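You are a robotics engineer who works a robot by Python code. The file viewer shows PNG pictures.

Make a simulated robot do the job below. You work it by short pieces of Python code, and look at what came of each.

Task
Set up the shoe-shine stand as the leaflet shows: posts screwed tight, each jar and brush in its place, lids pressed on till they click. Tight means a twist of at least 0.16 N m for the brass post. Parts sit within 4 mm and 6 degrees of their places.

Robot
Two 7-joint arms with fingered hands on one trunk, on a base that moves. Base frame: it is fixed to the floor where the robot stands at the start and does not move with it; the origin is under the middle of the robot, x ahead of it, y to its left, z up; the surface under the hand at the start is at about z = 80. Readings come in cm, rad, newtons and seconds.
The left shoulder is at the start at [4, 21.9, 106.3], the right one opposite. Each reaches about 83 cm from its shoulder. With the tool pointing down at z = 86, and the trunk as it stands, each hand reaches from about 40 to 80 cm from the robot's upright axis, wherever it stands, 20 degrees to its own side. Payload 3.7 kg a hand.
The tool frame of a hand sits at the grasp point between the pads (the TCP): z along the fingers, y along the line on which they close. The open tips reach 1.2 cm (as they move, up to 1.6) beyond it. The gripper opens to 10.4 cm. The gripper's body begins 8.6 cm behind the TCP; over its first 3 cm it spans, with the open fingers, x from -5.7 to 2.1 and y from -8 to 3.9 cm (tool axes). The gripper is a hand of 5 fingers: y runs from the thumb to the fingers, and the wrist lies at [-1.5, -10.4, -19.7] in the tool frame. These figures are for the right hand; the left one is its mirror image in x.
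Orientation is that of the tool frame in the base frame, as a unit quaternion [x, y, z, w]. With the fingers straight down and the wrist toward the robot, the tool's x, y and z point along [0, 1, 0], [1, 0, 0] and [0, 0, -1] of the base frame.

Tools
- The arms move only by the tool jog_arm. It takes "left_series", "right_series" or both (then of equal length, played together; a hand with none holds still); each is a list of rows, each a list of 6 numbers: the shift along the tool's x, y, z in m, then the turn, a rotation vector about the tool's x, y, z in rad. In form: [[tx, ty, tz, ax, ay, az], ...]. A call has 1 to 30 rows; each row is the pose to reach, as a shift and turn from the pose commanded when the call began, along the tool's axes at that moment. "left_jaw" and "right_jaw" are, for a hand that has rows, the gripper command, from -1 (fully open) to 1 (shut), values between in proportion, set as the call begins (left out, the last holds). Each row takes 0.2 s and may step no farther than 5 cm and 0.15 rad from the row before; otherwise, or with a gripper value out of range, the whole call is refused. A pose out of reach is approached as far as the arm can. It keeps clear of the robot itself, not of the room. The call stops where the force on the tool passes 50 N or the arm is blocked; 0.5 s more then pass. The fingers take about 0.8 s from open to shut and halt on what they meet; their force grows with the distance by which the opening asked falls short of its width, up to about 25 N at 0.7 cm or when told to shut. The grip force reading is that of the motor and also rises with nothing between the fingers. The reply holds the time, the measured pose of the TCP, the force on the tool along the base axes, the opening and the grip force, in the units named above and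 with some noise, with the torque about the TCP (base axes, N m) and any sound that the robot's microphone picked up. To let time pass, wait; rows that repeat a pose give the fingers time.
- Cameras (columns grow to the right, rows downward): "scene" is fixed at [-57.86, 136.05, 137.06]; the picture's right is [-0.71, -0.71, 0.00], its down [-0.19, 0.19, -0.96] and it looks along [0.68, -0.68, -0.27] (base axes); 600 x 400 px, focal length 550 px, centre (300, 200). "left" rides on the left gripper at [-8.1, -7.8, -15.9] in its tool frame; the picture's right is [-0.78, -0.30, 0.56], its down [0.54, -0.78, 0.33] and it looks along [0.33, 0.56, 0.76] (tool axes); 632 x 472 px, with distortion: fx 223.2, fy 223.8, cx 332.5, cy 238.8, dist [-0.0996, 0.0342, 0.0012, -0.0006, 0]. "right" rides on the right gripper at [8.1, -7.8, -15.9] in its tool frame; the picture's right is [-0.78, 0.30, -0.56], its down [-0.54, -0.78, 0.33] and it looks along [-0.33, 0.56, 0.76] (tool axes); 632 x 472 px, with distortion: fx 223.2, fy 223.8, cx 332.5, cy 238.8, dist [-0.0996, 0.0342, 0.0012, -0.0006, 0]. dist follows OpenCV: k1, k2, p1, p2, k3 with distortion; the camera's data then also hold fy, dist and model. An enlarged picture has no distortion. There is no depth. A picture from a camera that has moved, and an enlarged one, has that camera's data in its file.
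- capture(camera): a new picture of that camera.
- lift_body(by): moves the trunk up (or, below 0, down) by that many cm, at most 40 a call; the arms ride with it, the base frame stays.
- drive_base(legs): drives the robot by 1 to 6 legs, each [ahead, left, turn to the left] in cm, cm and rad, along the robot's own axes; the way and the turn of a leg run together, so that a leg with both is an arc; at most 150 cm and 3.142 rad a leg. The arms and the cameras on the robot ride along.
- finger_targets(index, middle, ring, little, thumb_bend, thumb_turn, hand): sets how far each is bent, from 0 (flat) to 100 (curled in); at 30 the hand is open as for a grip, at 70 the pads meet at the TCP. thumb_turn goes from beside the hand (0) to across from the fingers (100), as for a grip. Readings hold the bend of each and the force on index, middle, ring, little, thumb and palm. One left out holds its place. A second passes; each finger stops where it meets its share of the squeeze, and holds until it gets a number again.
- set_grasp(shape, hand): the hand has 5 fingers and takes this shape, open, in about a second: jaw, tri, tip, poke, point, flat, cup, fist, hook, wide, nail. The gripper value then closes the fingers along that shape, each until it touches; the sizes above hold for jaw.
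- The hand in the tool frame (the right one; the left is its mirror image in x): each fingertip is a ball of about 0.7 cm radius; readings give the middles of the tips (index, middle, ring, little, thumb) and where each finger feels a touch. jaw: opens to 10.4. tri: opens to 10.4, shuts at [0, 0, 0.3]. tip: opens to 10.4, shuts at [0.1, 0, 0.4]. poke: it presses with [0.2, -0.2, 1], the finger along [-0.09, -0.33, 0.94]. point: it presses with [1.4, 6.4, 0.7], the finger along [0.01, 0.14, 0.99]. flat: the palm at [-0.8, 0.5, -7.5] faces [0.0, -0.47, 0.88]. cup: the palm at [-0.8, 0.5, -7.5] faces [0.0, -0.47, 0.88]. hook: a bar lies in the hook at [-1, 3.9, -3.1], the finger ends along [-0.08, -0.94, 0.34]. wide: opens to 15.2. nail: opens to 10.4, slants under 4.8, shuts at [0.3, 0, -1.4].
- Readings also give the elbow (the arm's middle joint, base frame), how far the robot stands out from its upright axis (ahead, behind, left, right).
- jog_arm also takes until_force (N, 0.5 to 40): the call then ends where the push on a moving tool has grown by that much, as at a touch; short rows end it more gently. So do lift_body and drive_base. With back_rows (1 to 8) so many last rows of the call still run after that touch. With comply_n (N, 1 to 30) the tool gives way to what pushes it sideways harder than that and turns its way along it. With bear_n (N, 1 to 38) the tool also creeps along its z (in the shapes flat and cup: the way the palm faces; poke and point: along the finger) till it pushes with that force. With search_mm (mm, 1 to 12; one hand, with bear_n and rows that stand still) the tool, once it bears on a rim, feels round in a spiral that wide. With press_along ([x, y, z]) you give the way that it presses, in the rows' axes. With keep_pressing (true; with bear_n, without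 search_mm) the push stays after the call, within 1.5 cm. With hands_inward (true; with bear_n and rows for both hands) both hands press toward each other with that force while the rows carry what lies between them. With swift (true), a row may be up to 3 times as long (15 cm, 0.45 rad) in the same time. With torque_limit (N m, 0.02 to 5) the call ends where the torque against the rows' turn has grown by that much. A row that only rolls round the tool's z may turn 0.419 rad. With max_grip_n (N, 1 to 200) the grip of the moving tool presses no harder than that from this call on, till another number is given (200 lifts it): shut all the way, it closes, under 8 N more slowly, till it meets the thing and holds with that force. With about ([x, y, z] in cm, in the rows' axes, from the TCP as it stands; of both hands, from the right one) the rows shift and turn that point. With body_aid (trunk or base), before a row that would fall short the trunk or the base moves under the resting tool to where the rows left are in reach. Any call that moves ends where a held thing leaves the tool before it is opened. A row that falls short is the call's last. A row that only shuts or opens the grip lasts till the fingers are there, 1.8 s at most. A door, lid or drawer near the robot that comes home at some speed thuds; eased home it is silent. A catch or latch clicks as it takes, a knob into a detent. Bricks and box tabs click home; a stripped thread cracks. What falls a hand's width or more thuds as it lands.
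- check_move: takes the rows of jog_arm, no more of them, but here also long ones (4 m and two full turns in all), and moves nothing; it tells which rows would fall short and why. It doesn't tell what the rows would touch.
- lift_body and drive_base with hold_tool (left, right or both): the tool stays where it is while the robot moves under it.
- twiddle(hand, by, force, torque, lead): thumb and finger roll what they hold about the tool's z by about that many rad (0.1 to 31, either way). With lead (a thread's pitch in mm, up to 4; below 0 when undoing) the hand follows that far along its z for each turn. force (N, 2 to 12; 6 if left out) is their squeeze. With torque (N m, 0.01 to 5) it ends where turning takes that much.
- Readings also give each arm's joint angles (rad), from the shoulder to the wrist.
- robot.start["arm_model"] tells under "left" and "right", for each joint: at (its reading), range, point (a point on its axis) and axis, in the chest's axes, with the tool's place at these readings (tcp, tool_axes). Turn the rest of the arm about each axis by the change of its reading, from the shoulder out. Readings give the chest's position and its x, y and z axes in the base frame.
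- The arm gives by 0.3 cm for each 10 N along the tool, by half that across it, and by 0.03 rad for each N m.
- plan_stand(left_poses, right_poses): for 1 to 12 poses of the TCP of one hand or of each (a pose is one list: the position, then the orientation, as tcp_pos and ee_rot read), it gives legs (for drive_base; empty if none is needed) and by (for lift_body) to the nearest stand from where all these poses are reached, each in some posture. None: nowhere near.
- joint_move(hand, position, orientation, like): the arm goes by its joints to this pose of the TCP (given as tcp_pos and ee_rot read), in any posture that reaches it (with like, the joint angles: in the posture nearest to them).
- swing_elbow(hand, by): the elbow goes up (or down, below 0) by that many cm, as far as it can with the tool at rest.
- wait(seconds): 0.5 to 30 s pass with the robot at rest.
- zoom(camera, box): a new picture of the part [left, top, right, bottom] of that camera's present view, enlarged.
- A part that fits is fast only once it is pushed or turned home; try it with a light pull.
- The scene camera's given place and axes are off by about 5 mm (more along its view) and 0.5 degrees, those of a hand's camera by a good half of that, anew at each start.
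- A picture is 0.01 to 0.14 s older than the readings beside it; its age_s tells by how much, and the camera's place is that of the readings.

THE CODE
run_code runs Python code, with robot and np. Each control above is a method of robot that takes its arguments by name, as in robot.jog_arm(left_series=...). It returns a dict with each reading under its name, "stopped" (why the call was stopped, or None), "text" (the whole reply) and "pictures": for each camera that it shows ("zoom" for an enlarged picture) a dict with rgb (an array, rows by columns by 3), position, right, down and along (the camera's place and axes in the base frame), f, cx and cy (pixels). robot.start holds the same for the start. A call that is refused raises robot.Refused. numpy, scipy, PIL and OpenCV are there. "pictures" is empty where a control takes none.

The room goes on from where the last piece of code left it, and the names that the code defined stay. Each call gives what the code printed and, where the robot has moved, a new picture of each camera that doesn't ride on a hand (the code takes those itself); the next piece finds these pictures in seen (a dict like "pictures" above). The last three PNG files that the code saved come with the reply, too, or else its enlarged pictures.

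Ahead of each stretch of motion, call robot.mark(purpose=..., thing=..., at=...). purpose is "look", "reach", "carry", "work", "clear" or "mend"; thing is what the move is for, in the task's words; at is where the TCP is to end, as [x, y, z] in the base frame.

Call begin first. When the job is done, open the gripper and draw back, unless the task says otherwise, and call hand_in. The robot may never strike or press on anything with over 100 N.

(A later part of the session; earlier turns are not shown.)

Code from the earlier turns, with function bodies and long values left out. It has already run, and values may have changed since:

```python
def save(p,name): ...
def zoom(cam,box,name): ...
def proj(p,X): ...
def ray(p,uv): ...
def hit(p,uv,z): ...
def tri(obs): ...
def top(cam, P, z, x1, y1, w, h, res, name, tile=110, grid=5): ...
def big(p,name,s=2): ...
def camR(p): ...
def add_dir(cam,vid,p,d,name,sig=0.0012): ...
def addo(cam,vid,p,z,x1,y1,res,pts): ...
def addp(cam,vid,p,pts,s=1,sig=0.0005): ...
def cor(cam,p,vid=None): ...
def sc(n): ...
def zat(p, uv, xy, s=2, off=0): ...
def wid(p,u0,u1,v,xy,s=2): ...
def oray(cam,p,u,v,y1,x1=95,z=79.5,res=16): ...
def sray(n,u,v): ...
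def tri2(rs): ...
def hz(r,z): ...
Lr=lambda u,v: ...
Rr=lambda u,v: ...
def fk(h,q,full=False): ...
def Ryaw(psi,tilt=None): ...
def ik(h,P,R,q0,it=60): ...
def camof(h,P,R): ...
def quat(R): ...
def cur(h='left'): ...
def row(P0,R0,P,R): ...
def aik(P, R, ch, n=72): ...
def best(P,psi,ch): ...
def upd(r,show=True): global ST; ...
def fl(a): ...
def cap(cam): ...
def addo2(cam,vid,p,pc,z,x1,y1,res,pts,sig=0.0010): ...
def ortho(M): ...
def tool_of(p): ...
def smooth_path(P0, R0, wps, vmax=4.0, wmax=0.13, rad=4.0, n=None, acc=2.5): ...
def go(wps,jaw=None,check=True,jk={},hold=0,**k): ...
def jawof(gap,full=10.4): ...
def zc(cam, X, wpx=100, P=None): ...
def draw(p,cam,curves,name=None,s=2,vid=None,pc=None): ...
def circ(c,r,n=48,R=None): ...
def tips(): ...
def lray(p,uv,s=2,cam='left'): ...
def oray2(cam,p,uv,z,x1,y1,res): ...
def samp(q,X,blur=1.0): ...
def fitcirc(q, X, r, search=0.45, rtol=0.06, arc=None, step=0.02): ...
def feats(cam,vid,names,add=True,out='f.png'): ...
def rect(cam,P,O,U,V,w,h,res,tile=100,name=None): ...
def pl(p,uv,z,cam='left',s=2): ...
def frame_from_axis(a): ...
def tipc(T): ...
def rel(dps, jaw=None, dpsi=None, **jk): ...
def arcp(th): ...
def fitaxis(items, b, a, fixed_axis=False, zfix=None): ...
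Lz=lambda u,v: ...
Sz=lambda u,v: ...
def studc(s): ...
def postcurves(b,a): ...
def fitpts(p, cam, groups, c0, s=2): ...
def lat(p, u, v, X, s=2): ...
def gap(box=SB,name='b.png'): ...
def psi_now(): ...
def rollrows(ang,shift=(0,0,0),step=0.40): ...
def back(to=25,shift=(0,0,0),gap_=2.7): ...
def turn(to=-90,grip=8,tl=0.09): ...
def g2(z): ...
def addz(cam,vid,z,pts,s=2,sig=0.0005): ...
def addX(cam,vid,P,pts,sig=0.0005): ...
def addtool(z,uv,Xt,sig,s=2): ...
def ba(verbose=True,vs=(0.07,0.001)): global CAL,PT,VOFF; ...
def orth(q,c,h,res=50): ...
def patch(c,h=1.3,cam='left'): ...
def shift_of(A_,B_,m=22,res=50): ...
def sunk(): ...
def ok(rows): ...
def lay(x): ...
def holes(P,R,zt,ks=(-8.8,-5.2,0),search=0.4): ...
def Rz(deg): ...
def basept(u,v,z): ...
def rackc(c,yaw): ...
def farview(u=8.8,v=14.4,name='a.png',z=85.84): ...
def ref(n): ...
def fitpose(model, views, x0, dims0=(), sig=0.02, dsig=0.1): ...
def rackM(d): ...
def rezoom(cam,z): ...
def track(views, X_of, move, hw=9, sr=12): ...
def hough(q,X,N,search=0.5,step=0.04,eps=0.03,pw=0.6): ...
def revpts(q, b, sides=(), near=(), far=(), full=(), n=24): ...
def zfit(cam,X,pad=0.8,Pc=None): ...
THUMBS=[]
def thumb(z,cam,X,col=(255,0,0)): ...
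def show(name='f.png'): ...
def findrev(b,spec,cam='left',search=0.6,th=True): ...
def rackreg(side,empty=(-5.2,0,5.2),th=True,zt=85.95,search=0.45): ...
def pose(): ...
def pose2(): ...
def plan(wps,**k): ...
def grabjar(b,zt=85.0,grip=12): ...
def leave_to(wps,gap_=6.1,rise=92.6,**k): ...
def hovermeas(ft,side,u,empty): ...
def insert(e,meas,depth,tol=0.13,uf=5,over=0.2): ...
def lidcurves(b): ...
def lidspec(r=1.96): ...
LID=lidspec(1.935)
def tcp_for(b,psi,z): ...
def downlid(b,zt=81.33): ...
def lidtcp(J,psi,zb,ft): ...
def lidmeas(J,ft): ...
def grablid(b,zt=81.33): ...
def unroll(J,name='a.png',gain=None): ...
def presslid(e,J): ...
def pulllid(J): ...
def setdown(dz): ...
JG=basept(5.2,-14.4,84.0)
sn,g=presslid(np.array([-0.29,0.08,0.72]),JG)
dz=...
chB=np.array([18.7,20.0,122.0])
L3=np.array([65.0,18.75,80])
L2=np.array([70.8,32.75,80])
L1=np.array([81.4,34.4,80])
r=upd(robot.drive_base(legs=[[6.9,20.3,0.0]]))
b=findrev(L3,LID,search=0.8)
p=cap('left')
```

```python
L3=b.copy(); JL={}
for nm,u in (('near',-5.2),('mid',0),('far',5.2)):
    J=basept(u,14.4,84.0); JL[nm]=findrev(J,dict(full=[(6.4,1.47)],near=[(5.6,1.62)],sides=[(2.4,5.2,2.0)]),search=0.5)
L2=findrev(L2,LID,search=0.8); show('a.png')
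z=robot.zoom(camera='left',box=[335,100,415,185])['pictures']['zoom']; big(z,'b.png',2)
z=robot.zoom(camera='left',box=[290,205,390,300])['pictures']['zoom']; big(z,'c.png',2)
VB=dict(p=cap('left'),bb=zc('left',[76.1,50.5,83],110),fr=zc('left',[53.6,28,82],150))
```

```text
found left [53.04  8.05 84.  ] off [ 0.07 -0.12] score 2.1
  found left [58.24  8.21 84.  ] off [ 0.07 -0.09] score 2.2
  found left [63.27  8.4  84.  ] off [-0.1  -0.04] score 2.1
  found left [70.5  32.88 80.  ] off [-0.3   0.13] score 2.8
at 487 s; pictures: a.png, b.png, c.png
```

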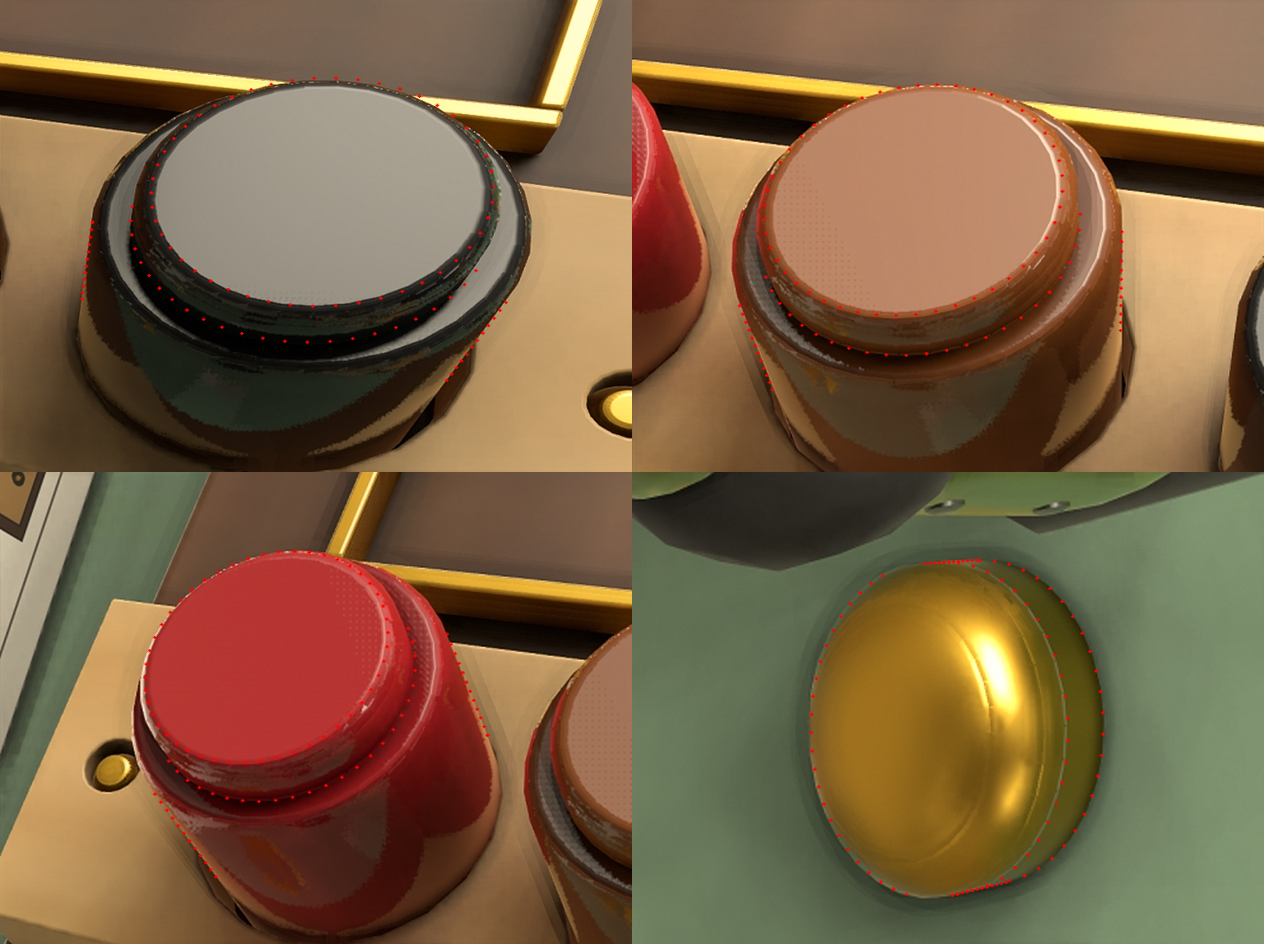

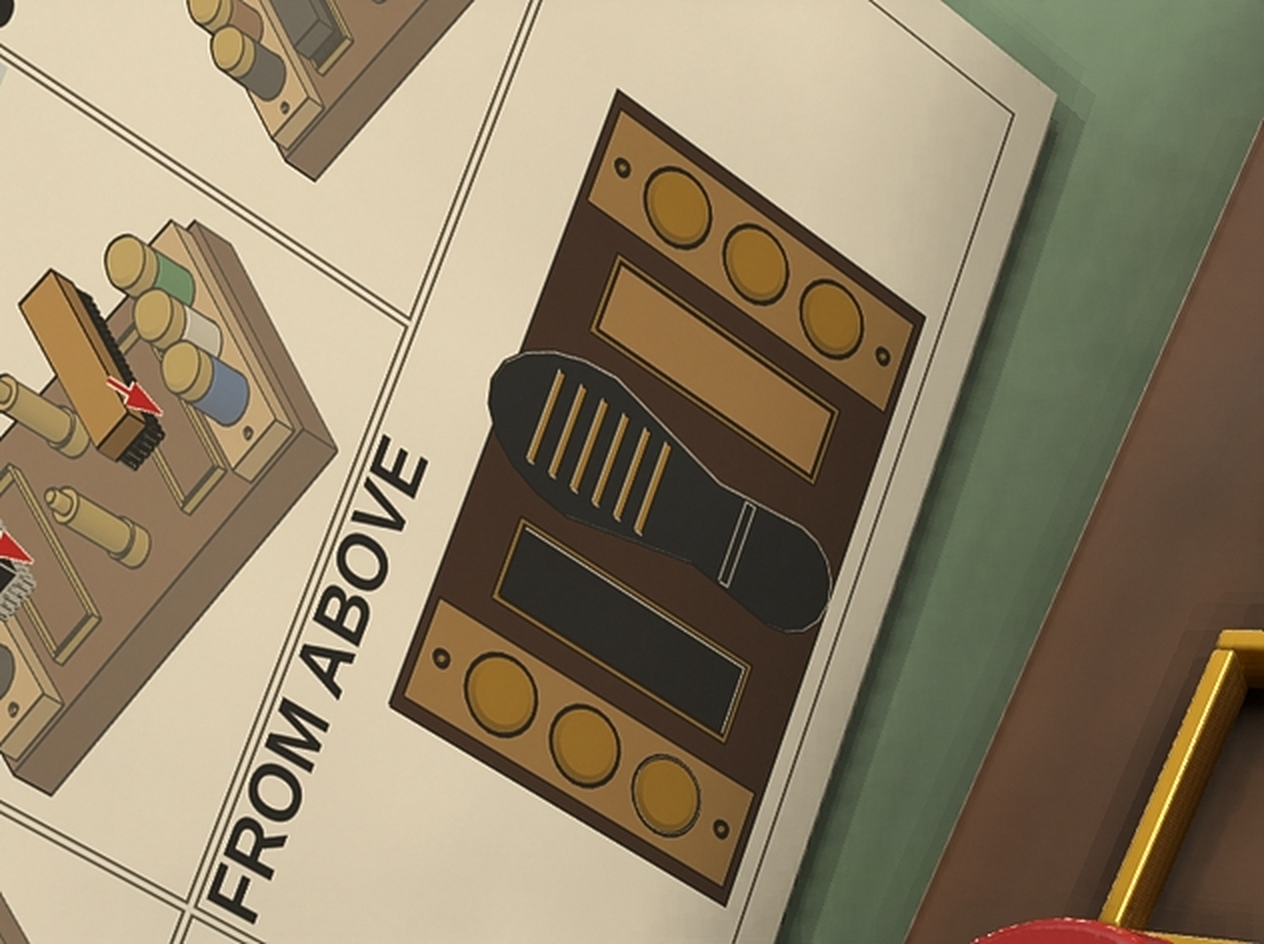

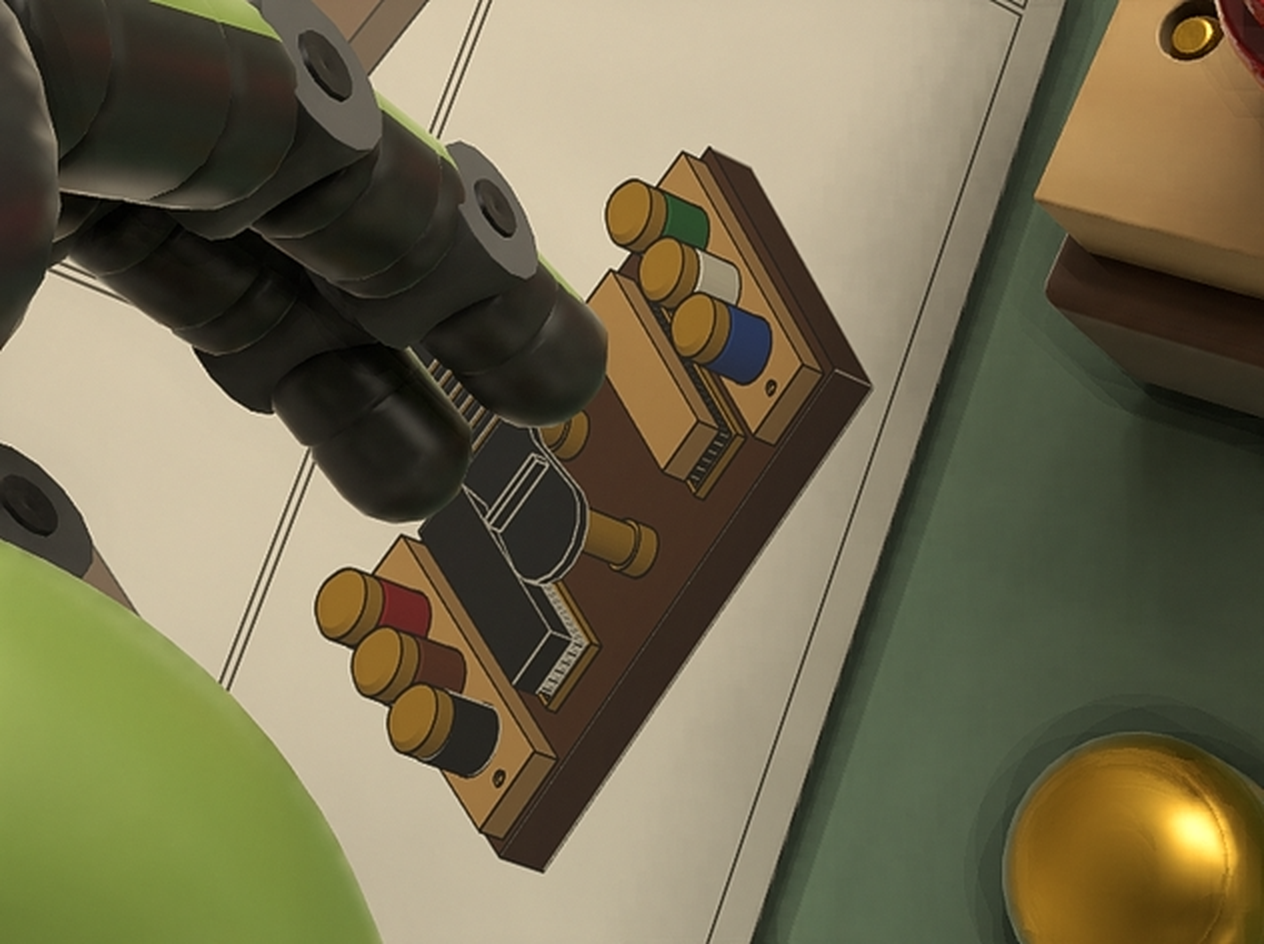

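```python
go([(tcp_for(L3,-38,84.0),-38)],vmax=3.6,acc=1.8)
b=findrev(L3,LID); ftl=grablid(b)
J=JL['near']
robot.mark(purpose='carry',thing='lid',at=fl(lidtcp(J,-62,89.6,ftl)))
P,R=pose2(); T=lidtcp(J,-62,91.1,ftl)
go([([P[0]-0.5,P[1],94.6],-42,4.0),(T+[0,0,2.0],-62,1.6),(T,-62)],vmax=3.6,acc=1.8)
def lidcheck(J,ft):
    e=lidmeas(J,ft); show('a.png'); zs=zc('scene',J+[0,0,6.5],30); big(zs,'b.png',2)
    P,R=pose(); fL=findrev(P+R@ft,LID,search=0.25,th=False); unroll(np.r_[(fL-e)[:2],84.0],'c.png'); return e
e=lidcheck(J,ftl)
```

```text
t 488.4 tcp [64.9  18.68 83.91] psi -37.9 zax [-0.1 -0.2] F [-0.4, 0.0, 0.0] T [0.01, -0.03, -0.03] gap 5.95 ff [0.0, 0.0, 0.0, 0.1, 0.0, 0.0] stop: None
   >> left joints allow a turn about the tool's z of: [0.524, -2.793]
  found left [64.8  18.81 80.  ] off [ 0.02 -0.14] score 2.6
t 489.9 tcp [64.92 18.77 81.37] psi -37.9 zax [-0.2 -0.1] F [0.1, -0.5, 0.2] T [-0.02, 0.01, -0.01] gap 5.95 ff [0.0, 0.0, 0.0, 0.0, 0.0, 0.0] stop: None
   >> left joints allow a turn about the tool's z of: [0.524, -2.618]
t 491.6 tcp [64.93 18.77 81.4 ] psi -37.9 zax [-0.1 -0.2] F [0.3, 0.3, -0.5] T [-0.01, 0.03, 0.01] gap 2.99 ff [5.9, 6.6, 0.0, 0.0, 13.0, 0.0] stop: None
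   >> left joints allow a turn about the tool's z of: [0.524, -2.618]
[[-0.71, 1.64, 0.41], [0.77, 1.58, 0.39], None, None, [-0.05, -2.2, 0.22]]
  found left [64.84 18.93 80.02] off [-0.06  0.15] score 2.3
  foot in tool [ 0.08 -0.14  1.47]
t 494.9 tcp [53.05  7.94 92.42] psi -62.3 zax [-0.4  0. ] F [0.1, 0.6, -0.9] T [0.02, 0.0, 0.01] gap 2.98 ff [6.7, 6.5, 0.1, 0.0, 13.7, 0.1] stop: None
   >> left joints allow a turn about the tool's z of: [2.618, -2.094]
  found left [53.14  8.11 91.1 ] off [-0.04  0.03] score 1.6
  found left [53.23  8.06 84.  ] off [0.18 0.01] score 1.6
  lid error [-0.09  0.05  0.7 ] lateral 0.02464385471129006 in tool [ 0.06 -0.19  1.47]
  found left [53.14  8.11 91.1 ] off [-0.04  0.03] score 1.6
toward camera [-0.96  0.27]
at 495 s; pictures: scene, a.png, b.png, c.png
```

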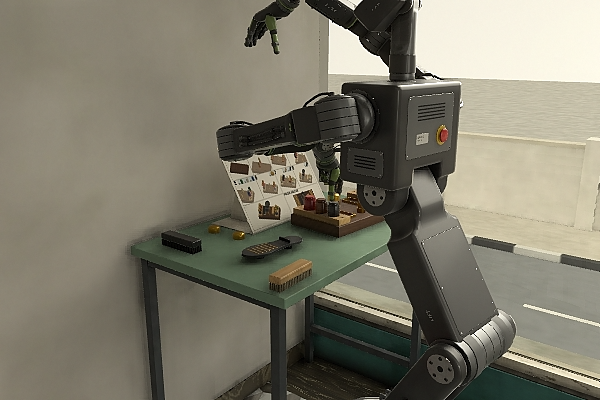

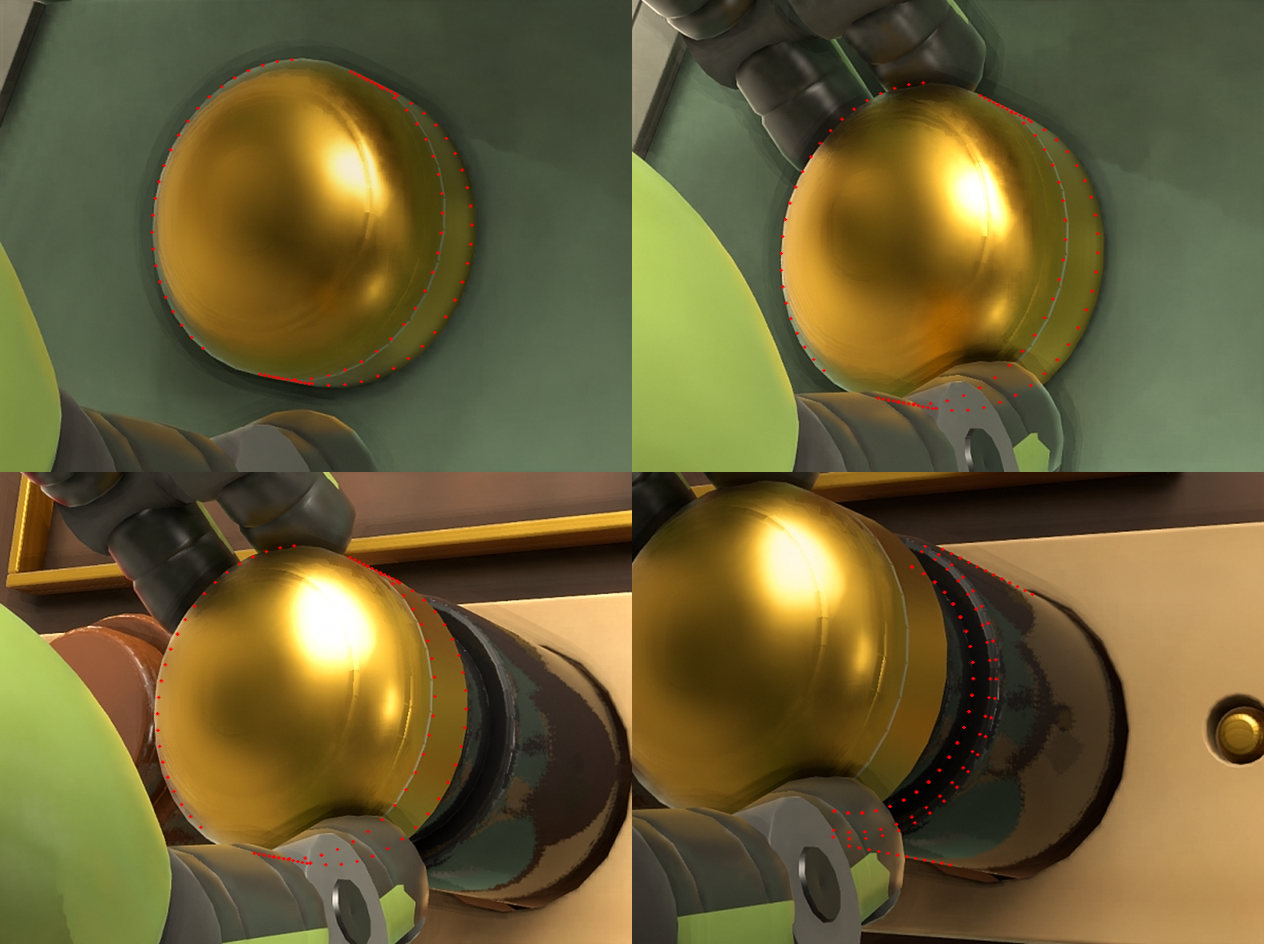

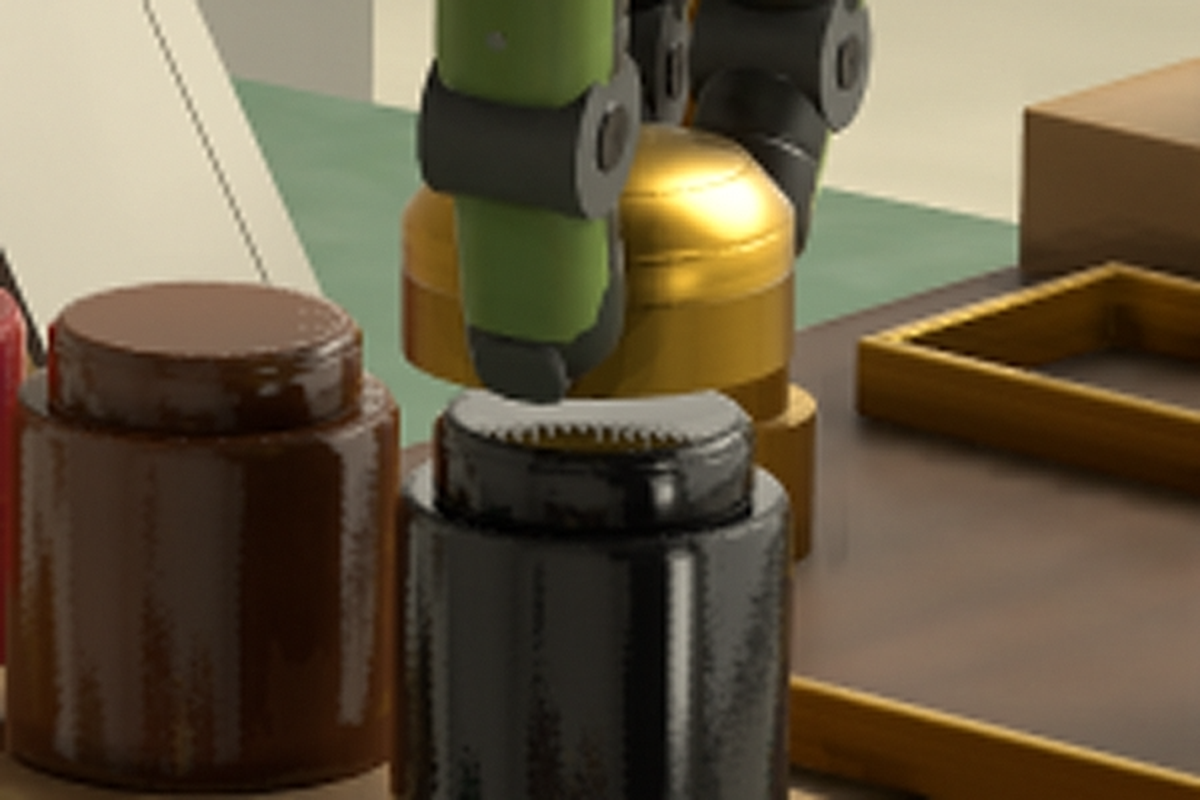

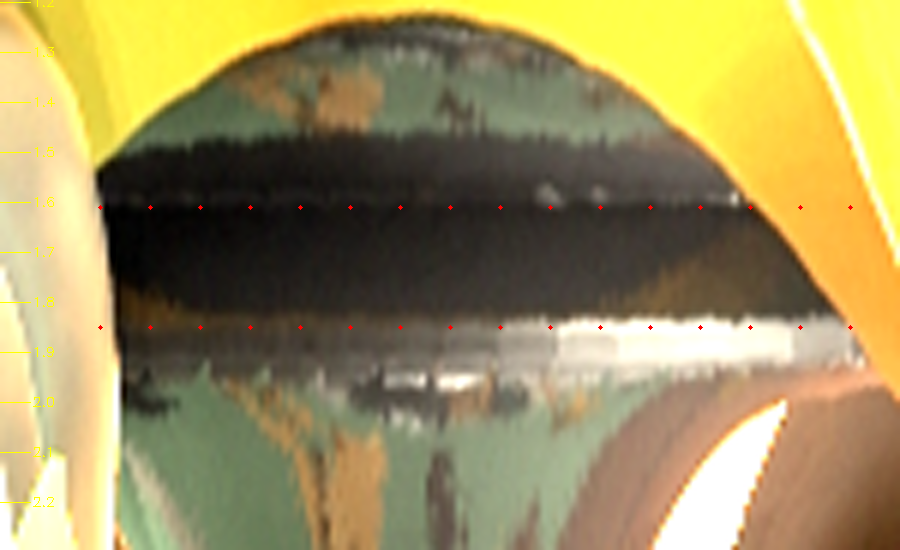

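```python
sn,g=presslid(np.array([-0.11,0.05,0.75]),J)
if sn: dz=pulllid(J)
else: zs=zc('scene',J+[0,0,6.5],30); big(zs,'b.png',2)
# leaflet's left edge from two cameras
zs=robot.zoom(camera='scene',box=[205,135,295,195])['pictures']['zoom']; big(zs,'a.png',2); pr=cap('right'); big(pr,'b.png',2)
```

```text
t 496.8 tcp [53.11  7.77 90.86] psi -62.2 zax [-0.1 -0.1] F [1.3, 0.9, 7.5] T [-0.04, 0.02, 0.03] gap 2.85 ff [9.4, 10.6, 0.0, 0.0, 18.7, 0.1] stop: None
   >> left joints allow a turn about the tool's z of: [2.618, -2.094] | heard: snap
  gone 0.82 past the neck top, snap True
t 497.5 tcp [53.03  8.01 91.49] psi -62.2 zax [-0.1  0.1] F [0.2, 0.0, -1.1] T [0.03, 0.05, -0.01] gap 2.69 ff [9.1, 10.1, 0.0, 0.0, 17.8, 0.0] stop: None
   >> left joints allow a turn about the tool's z of: [2.618, -2.094]
  lifted 0.5637705392408066
at 498 s; pictures: scene, c.png, a.png, b.png
```

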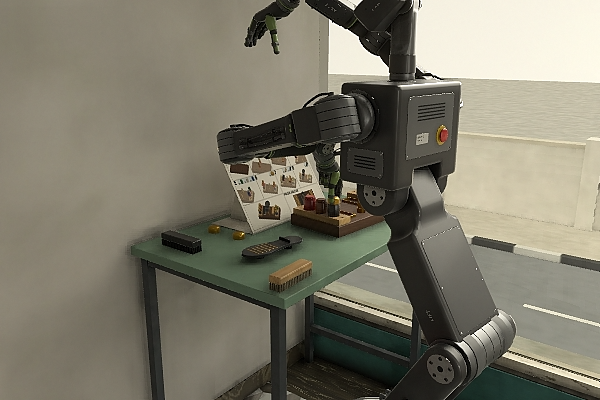

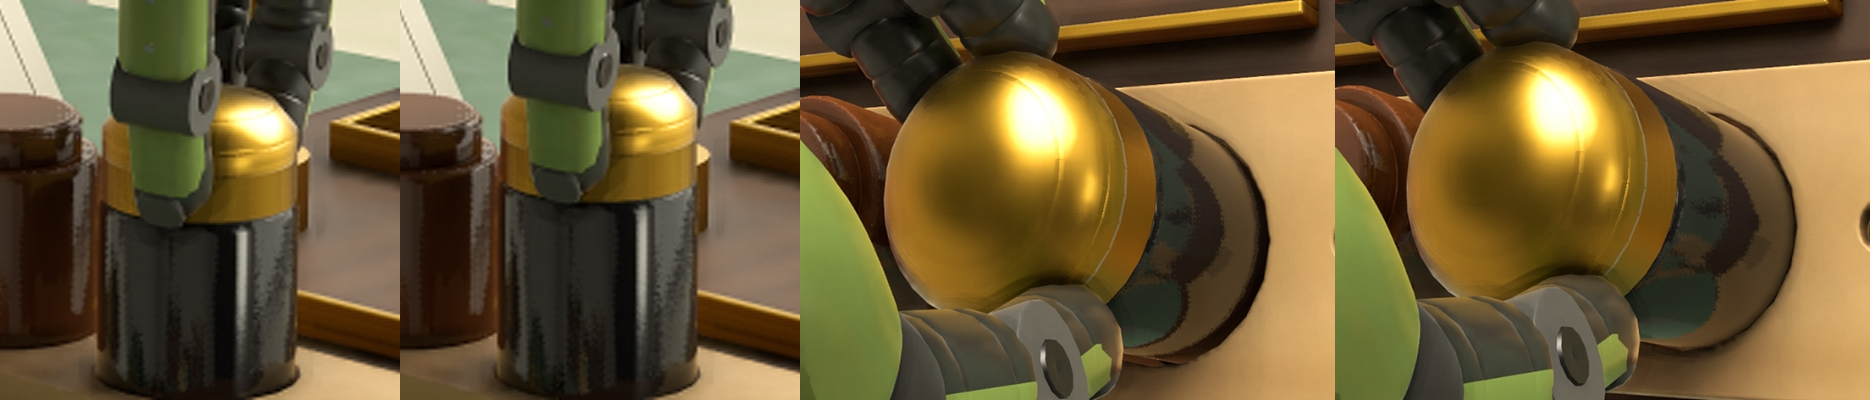

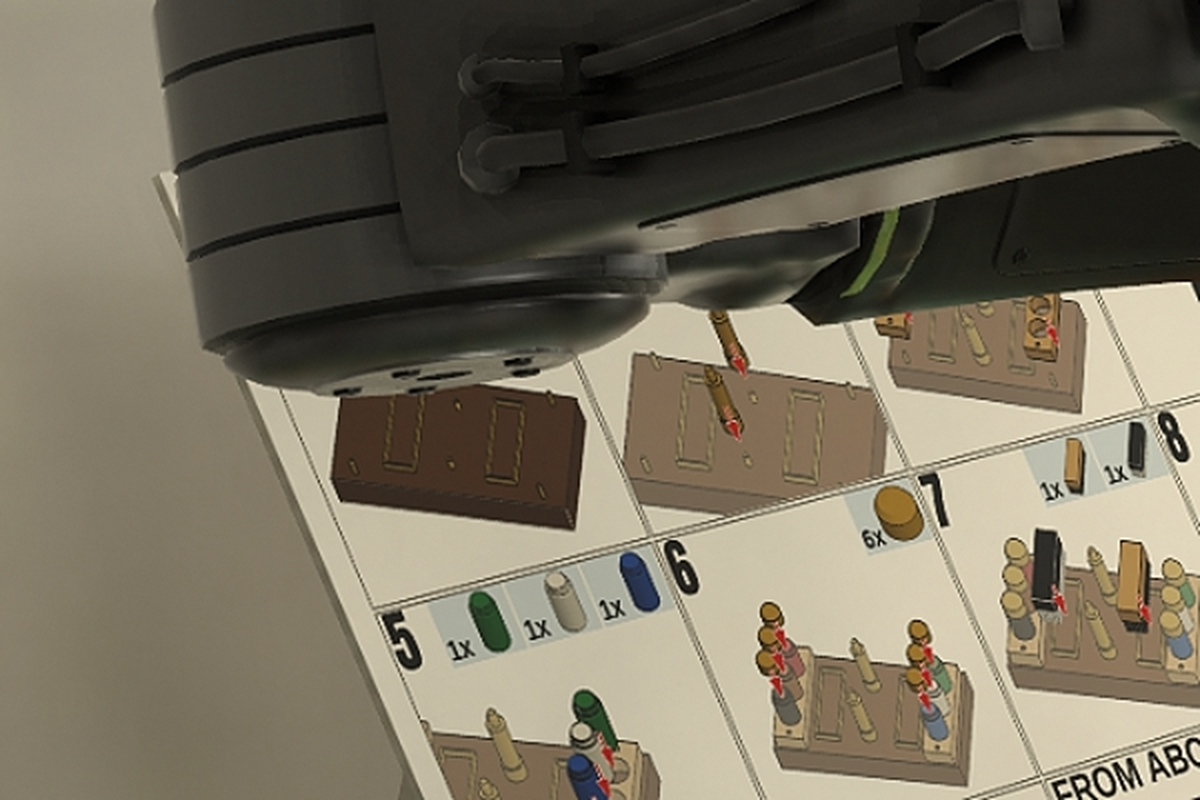

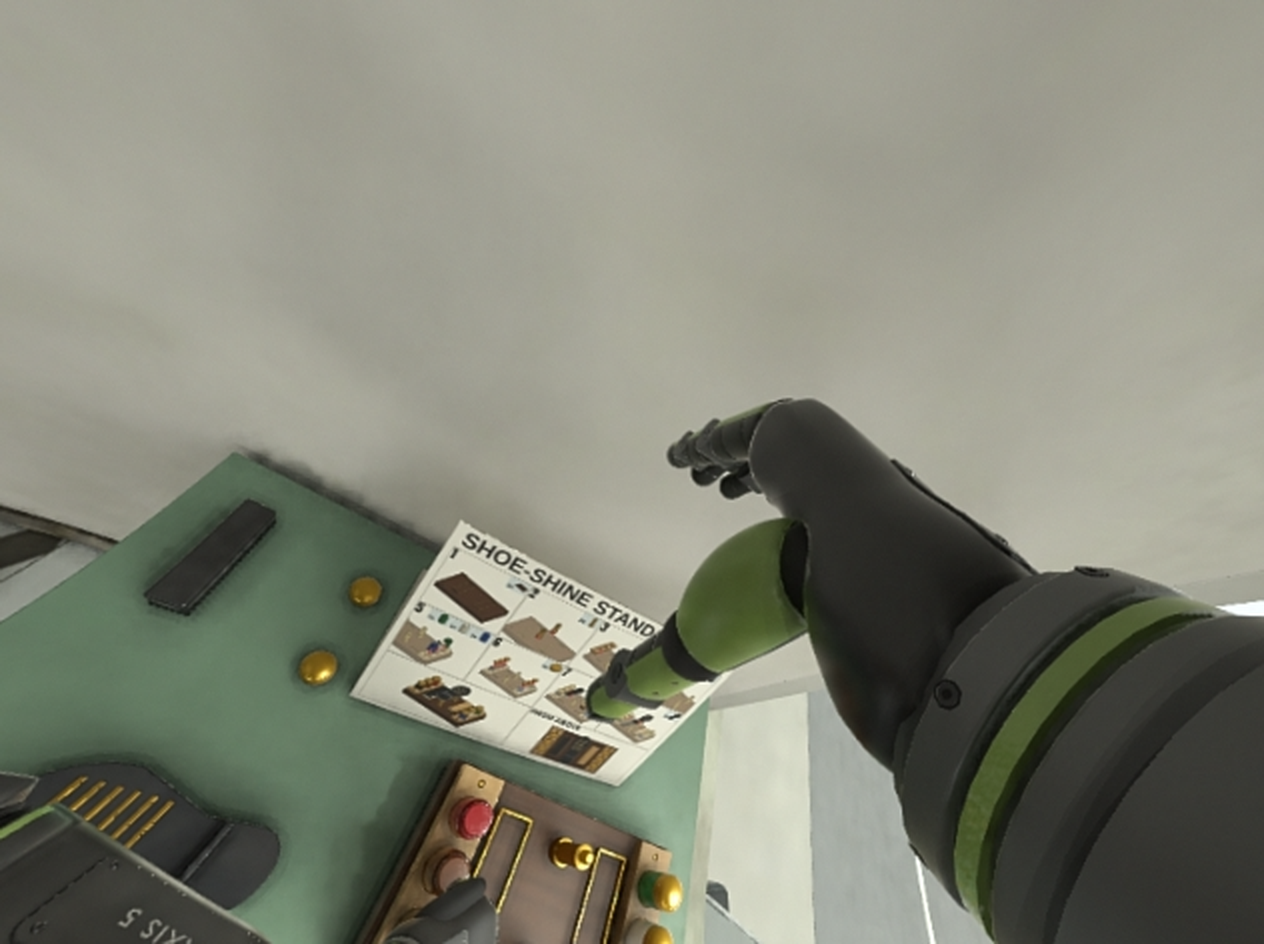

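```python
setdown(dz-0.1); THUMBS.clear()
def tri2(rays):
    A=np.zeros((3,3));b_=np.zeros(3)
    for o,d in rays: M=np.eye(3)-np.outer(d,d); A+=M;b_+=M@o
    X=np.linalg.solve(A,b_); return X,[round(float(np.linalg.norm(np.cross(X-o,d))),2) for o,d in rays]
TL,er=tri2([lray(zs,(172,174),cam='scene'),lray(pr,(459,519),cam='right'),lray(VB['p'],(224,534))]); print(TL,er)
BL=pl(pr,(350,696),80.4,'right'); BR=pl(pr,(615,784),80.4,'right'); print(BL,BR)
nrm=np.cross(BR-BL,TL-BL); nrm/=np.linalg.norm(nrm); nrm*=-np.sign(nrm[0]); print(nrm)
eu=(BR-BL)/np.linalg.norm(BR-BL); ev=np.cross(nrm,eu); ev*=np.sign(ev[2])
def dleaf(X):
    X=np.atleast_2d(X)-BL; a=np.clip(X@eu,0,np.linalg.norm(BR-BL)); b_=np.clip(X@ev,0,np.linalg.norm(TL-BL)); return np.linalg.norm(X-a[:,None]*eu-b_[:,None]*ev,axis=1)
HP=np.array([[-0.9,3.7,0.4],[-1.5,5,-4],[-1.5,4,-9],[-8.1,-7.8,-15.9],[-6,-10,-19],[1.5,-10.4,-19.7],[0,-4,0.3],[-1,-5.5,-8]])
for nm,Lx in (('l2',L2),('l1',L1)):
    for ps in (15,5,-5,-15,-25,-35): print(nm,ps,np.round(dleaf(np.r_[Lx[:2],81.3]+HP@Ryaw(ps).T),1))
```

```text
t 498.4 tcp [53.12  7.87 91.03] psi -62.2 zax [-0.2  0.1] F [-0.3, -0.3, -0.9] T [0.01, -0.03, -0.01] gap 2.69 ff [9.5, 9.8, 0.1, 0.0, 17.8, 0.0] stop: None
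   >> left joints allow a turn about the tool's z of: [2.618, -2.094]
[ 84.47  29.67 106.48] [0.3, 0.33, 0.08]
[69.64 27.61 80.4 ] [ 75.08 -13.4   80.4 ]
[-0.86 -0.11  0.5 ]
l2 15 [ 6.4  5.4  4.1 12.8 16.5 18.8  5.2  8.4]
l2 5 [ 5.9  4.6  3.4 14.1 17.5 19.2  5.9  9. ]
l2 -5 [ 5.3  3.8  2.8 15.2 18.2 19.6  6.5  9.6]
l2 -15 [ 4.7  3.   2.4 16.  18.9 19.8  7.  10. ]
l2 -25 [ 4.1  2.2  2.2 16.7 19.5 19.8  7.5 10.5]
l2 -35 [ 3.5  1.4  2.3 17.3 19.9 19.8  8.  10.8]
l1 15 [14.7 13.6 10.5  3.3  6.9 10.   8.5  3.9]
l1 5 [14.4 13.2 10.   4.6  7.9 11.   8.9  4.7]
l1 -5 [14.  12.7  9.5  5.6  8.7 11.9  9.4  5.6]
l1 -15 [13.6 12.1  9.   6.5  9.7 12.8 10.   6.6]
l1 -25 [13.2 11.5  8.4  7.4 10.7 13.6 10.6  7.6]
l1 -35 [12.6 10.8  7.8  8.5 11.7 14.3 11.3  8.5]
at 498 s; pictures: scene
```

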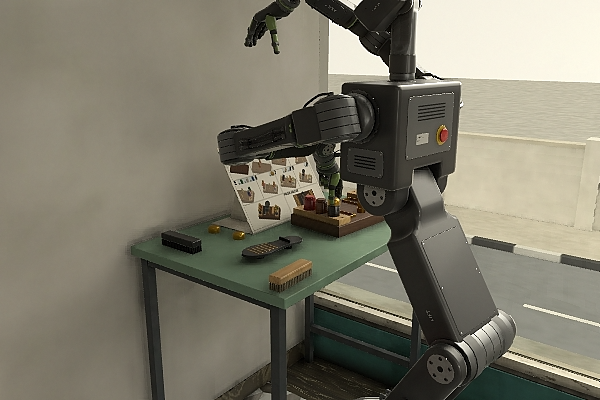

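```python
HP=np.array([[-0.9,3.7,0.4],[-1.5,5,-4],[-1.5,4,-9],[-8.1,-7.8,-15.9],[-6,-10,-19],[1.5,-10.4,-19.7],[0,-4,0.3],[-1,-5.5,-8],[4.5,3,-4],[4.5,-1,-7]])
def leafclear(wps,extra=None,**k):
    rows,path=plan(wps,**k); H=HP if extra is None else np.vstack([HP,extra]); d=np.array([dleaf(P+H@R.T) for P,R in path]); print('leaflet clearance',np.round(d.min(0),1),'rows',len(rows)); return d.min()
P,R=pose2()
w=[(tcp_for(L2,8,93.0)+[-2.5,0.3,0],2,4.5),(tcp_for(L2,8,84.0),8)]
assert leafclear([([P[0],P[1],94.4],R,2.2)]+w,vmax=3.8,acc=2.2)>2.8
robot.mark(purpose='reach',thing='lid',at=fl(tcp_for(L2,8,81.3)))
leave_to(w,gap_=5.9,rise=93.6)
b=findrev(L2,LID); L1=findrev(L1,LID,search=0.9)
p=cap('left'); big(p,'a.png',2); show('b.png')
```

```text
leaflet clearance [ 4.4  3.7  3.9 15.  18.4 20.2  6.3  9.9  9.6 10.7] rows 14
t 503.3 tcp [70.54 33.01 84.03] psi 8.1 zax [ 0.3 -0.1] F [0.9, 0.4, -0.6] T [-0.02, -0.01, -0.01] gap 5.86 ff [0.0, 0.1, 0.0, 0.0, 0.0, 0.1] stop: None
   >> left joints allow a turn about the tool's z of: [0.873, -2.443]
  found left [70.58 32.68 80.  ] off [ 0.09 -0.2 ] score 2.3
  found left [81.14 34.37 80.  ] off [-0.26 -0.03] score 2.0
at 503 s; pictures: scene, a.png, b.png
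```

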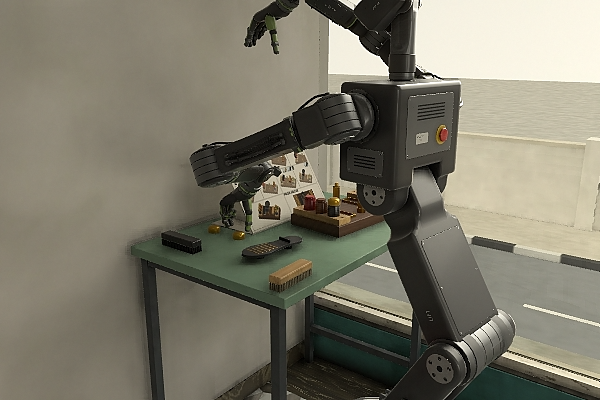

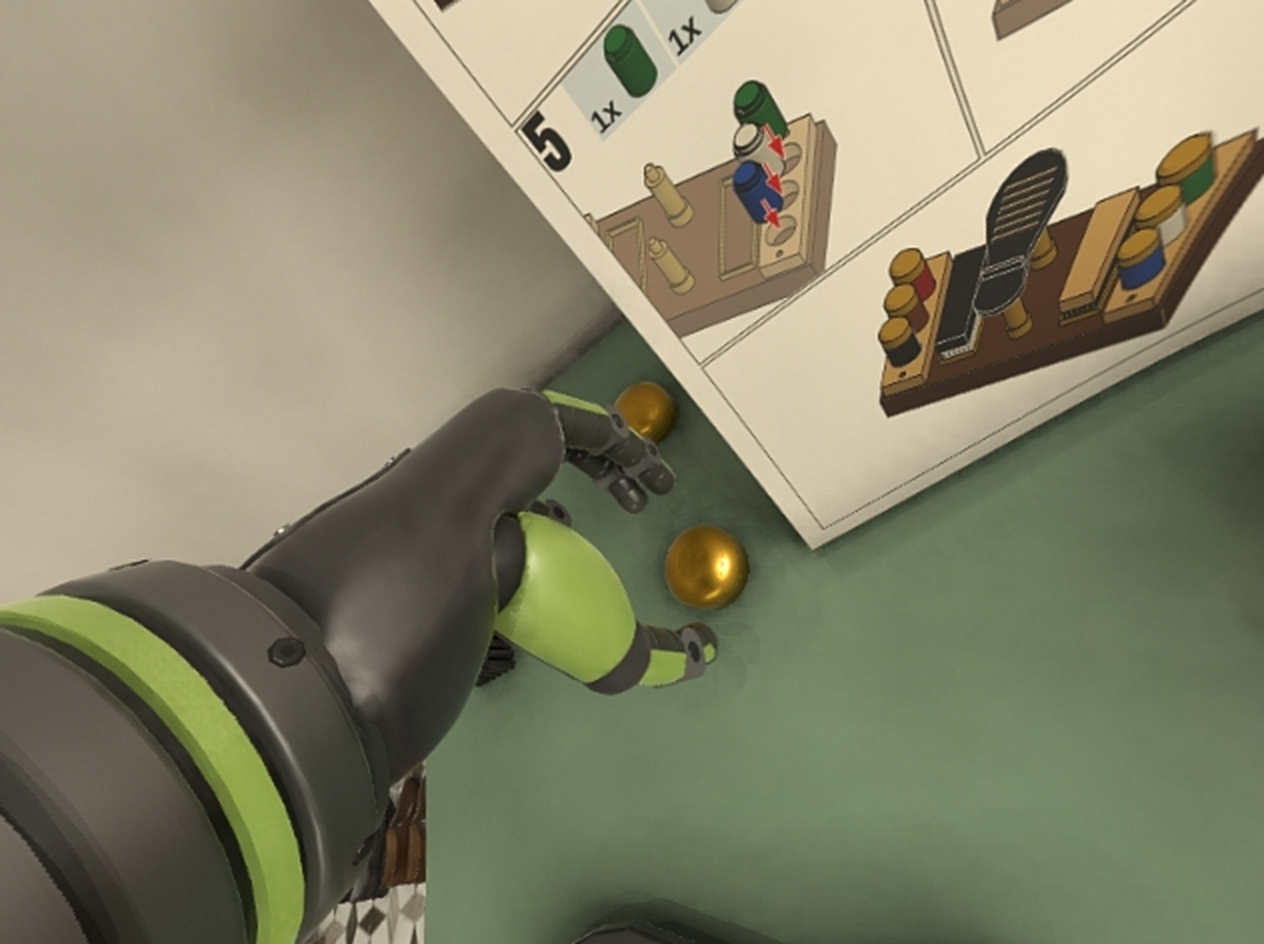

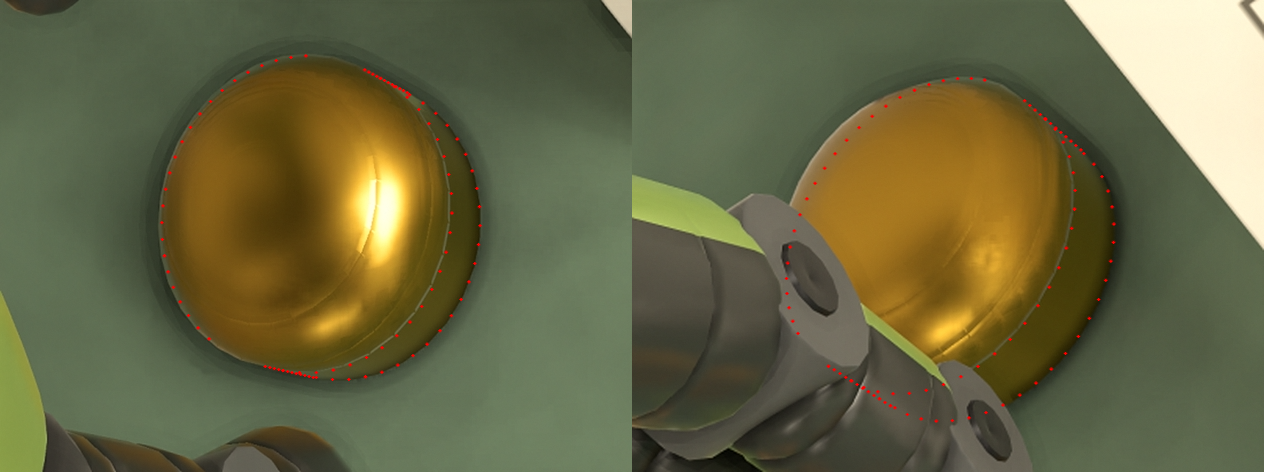

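```python
ftl=grablid(b)
J=JL['mid']+[0.1,0,0]
robot.mark(purpose='carry',thing='lid',at=fl(lidtcp(J,-62,89.6,ftl)))
P,R=pose2(); T=lidtcp(J,-62,91.1,ftl)
w=[([P[0]-2.5,P[1]+0.5,92.5],4,4.5),(T+[0,0,2.6],-62,2.0),(T,-62)]
assert leafclear(w,vmax=3.8,acc=1.8)>2.8
go(w,vmax=3.8,acc=1.8)
e=lidcheck(J,ftl)
```

```text
t 504.8 tcp [70.72 32.81 81.42] psi 8.1 zax [ 0.3 -0.1] F [0.1, -0.2, 0.6] T [0.01, -0.01, -0.01] gap 5.86 ff [0.0, 0.1, 0.0, 0.0, 0.0, 0.1] stop: None
   >> left joints allow a turn about the tool's z of: [0.873, -2.269]
t 506.5 tcp [70.72 32.83 81.45] psi 8.1 zax [ 0.3 -0.1] F [0.3, -0.4, 0.5] T [-0.02, -0.02, 0.0] gap 3.16 ff [8.0, 8.5, 0.0, 0.0, 15.4, 0.1] stop: None
   >> left joints allow a turn about the tool's z of: [0.873, -2.269]
[[-0.71, 1.76, 0.42], [0.71, 1.89, 0.39], None, None, [-0.05, -1.93, 0.31]]
  found left [70.68 32.95 79.97] off [-0.02  0.01] score 2.0
  foot in tool [ 0.01 -0.02  1.35]
leaflet clearance [ 4.6  3.9  3.9 14.8 18.2 20.1  6.2  9.8  8.6 10.7] rows 14
t 510.6 tcp [58.39  8.12 92.34] psi -62.0 zax [0.2 0.2] F [-0.7, 0.8, -0.8] T [-0.03, 0.02, 0.02] gap 3.04 ff [8.2, 8.9, 0.1, 0.0, 15.8, 0.0] stop: None
   >> left joints allow a turn about the tool's z of: [2.094, -2.094]
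  found left [58.28  8.08 90.89] off [-0.09  0.08] score 1.8
  found left [58.27  8.09 84.  ] off [-0.07 -0.12] score 1.7
  lid error [ 0.01 -0.01  0.49] lateral 0.0006966177099302 in tool [-0.03 -0.13  1.35]
  found left [58.27  8.08 90.89] off [-0.1   0.08] score 1.8
toward camera [-0.96  0.27]
at 511 s; pictures: scene, a.png, b.png, c.png
```

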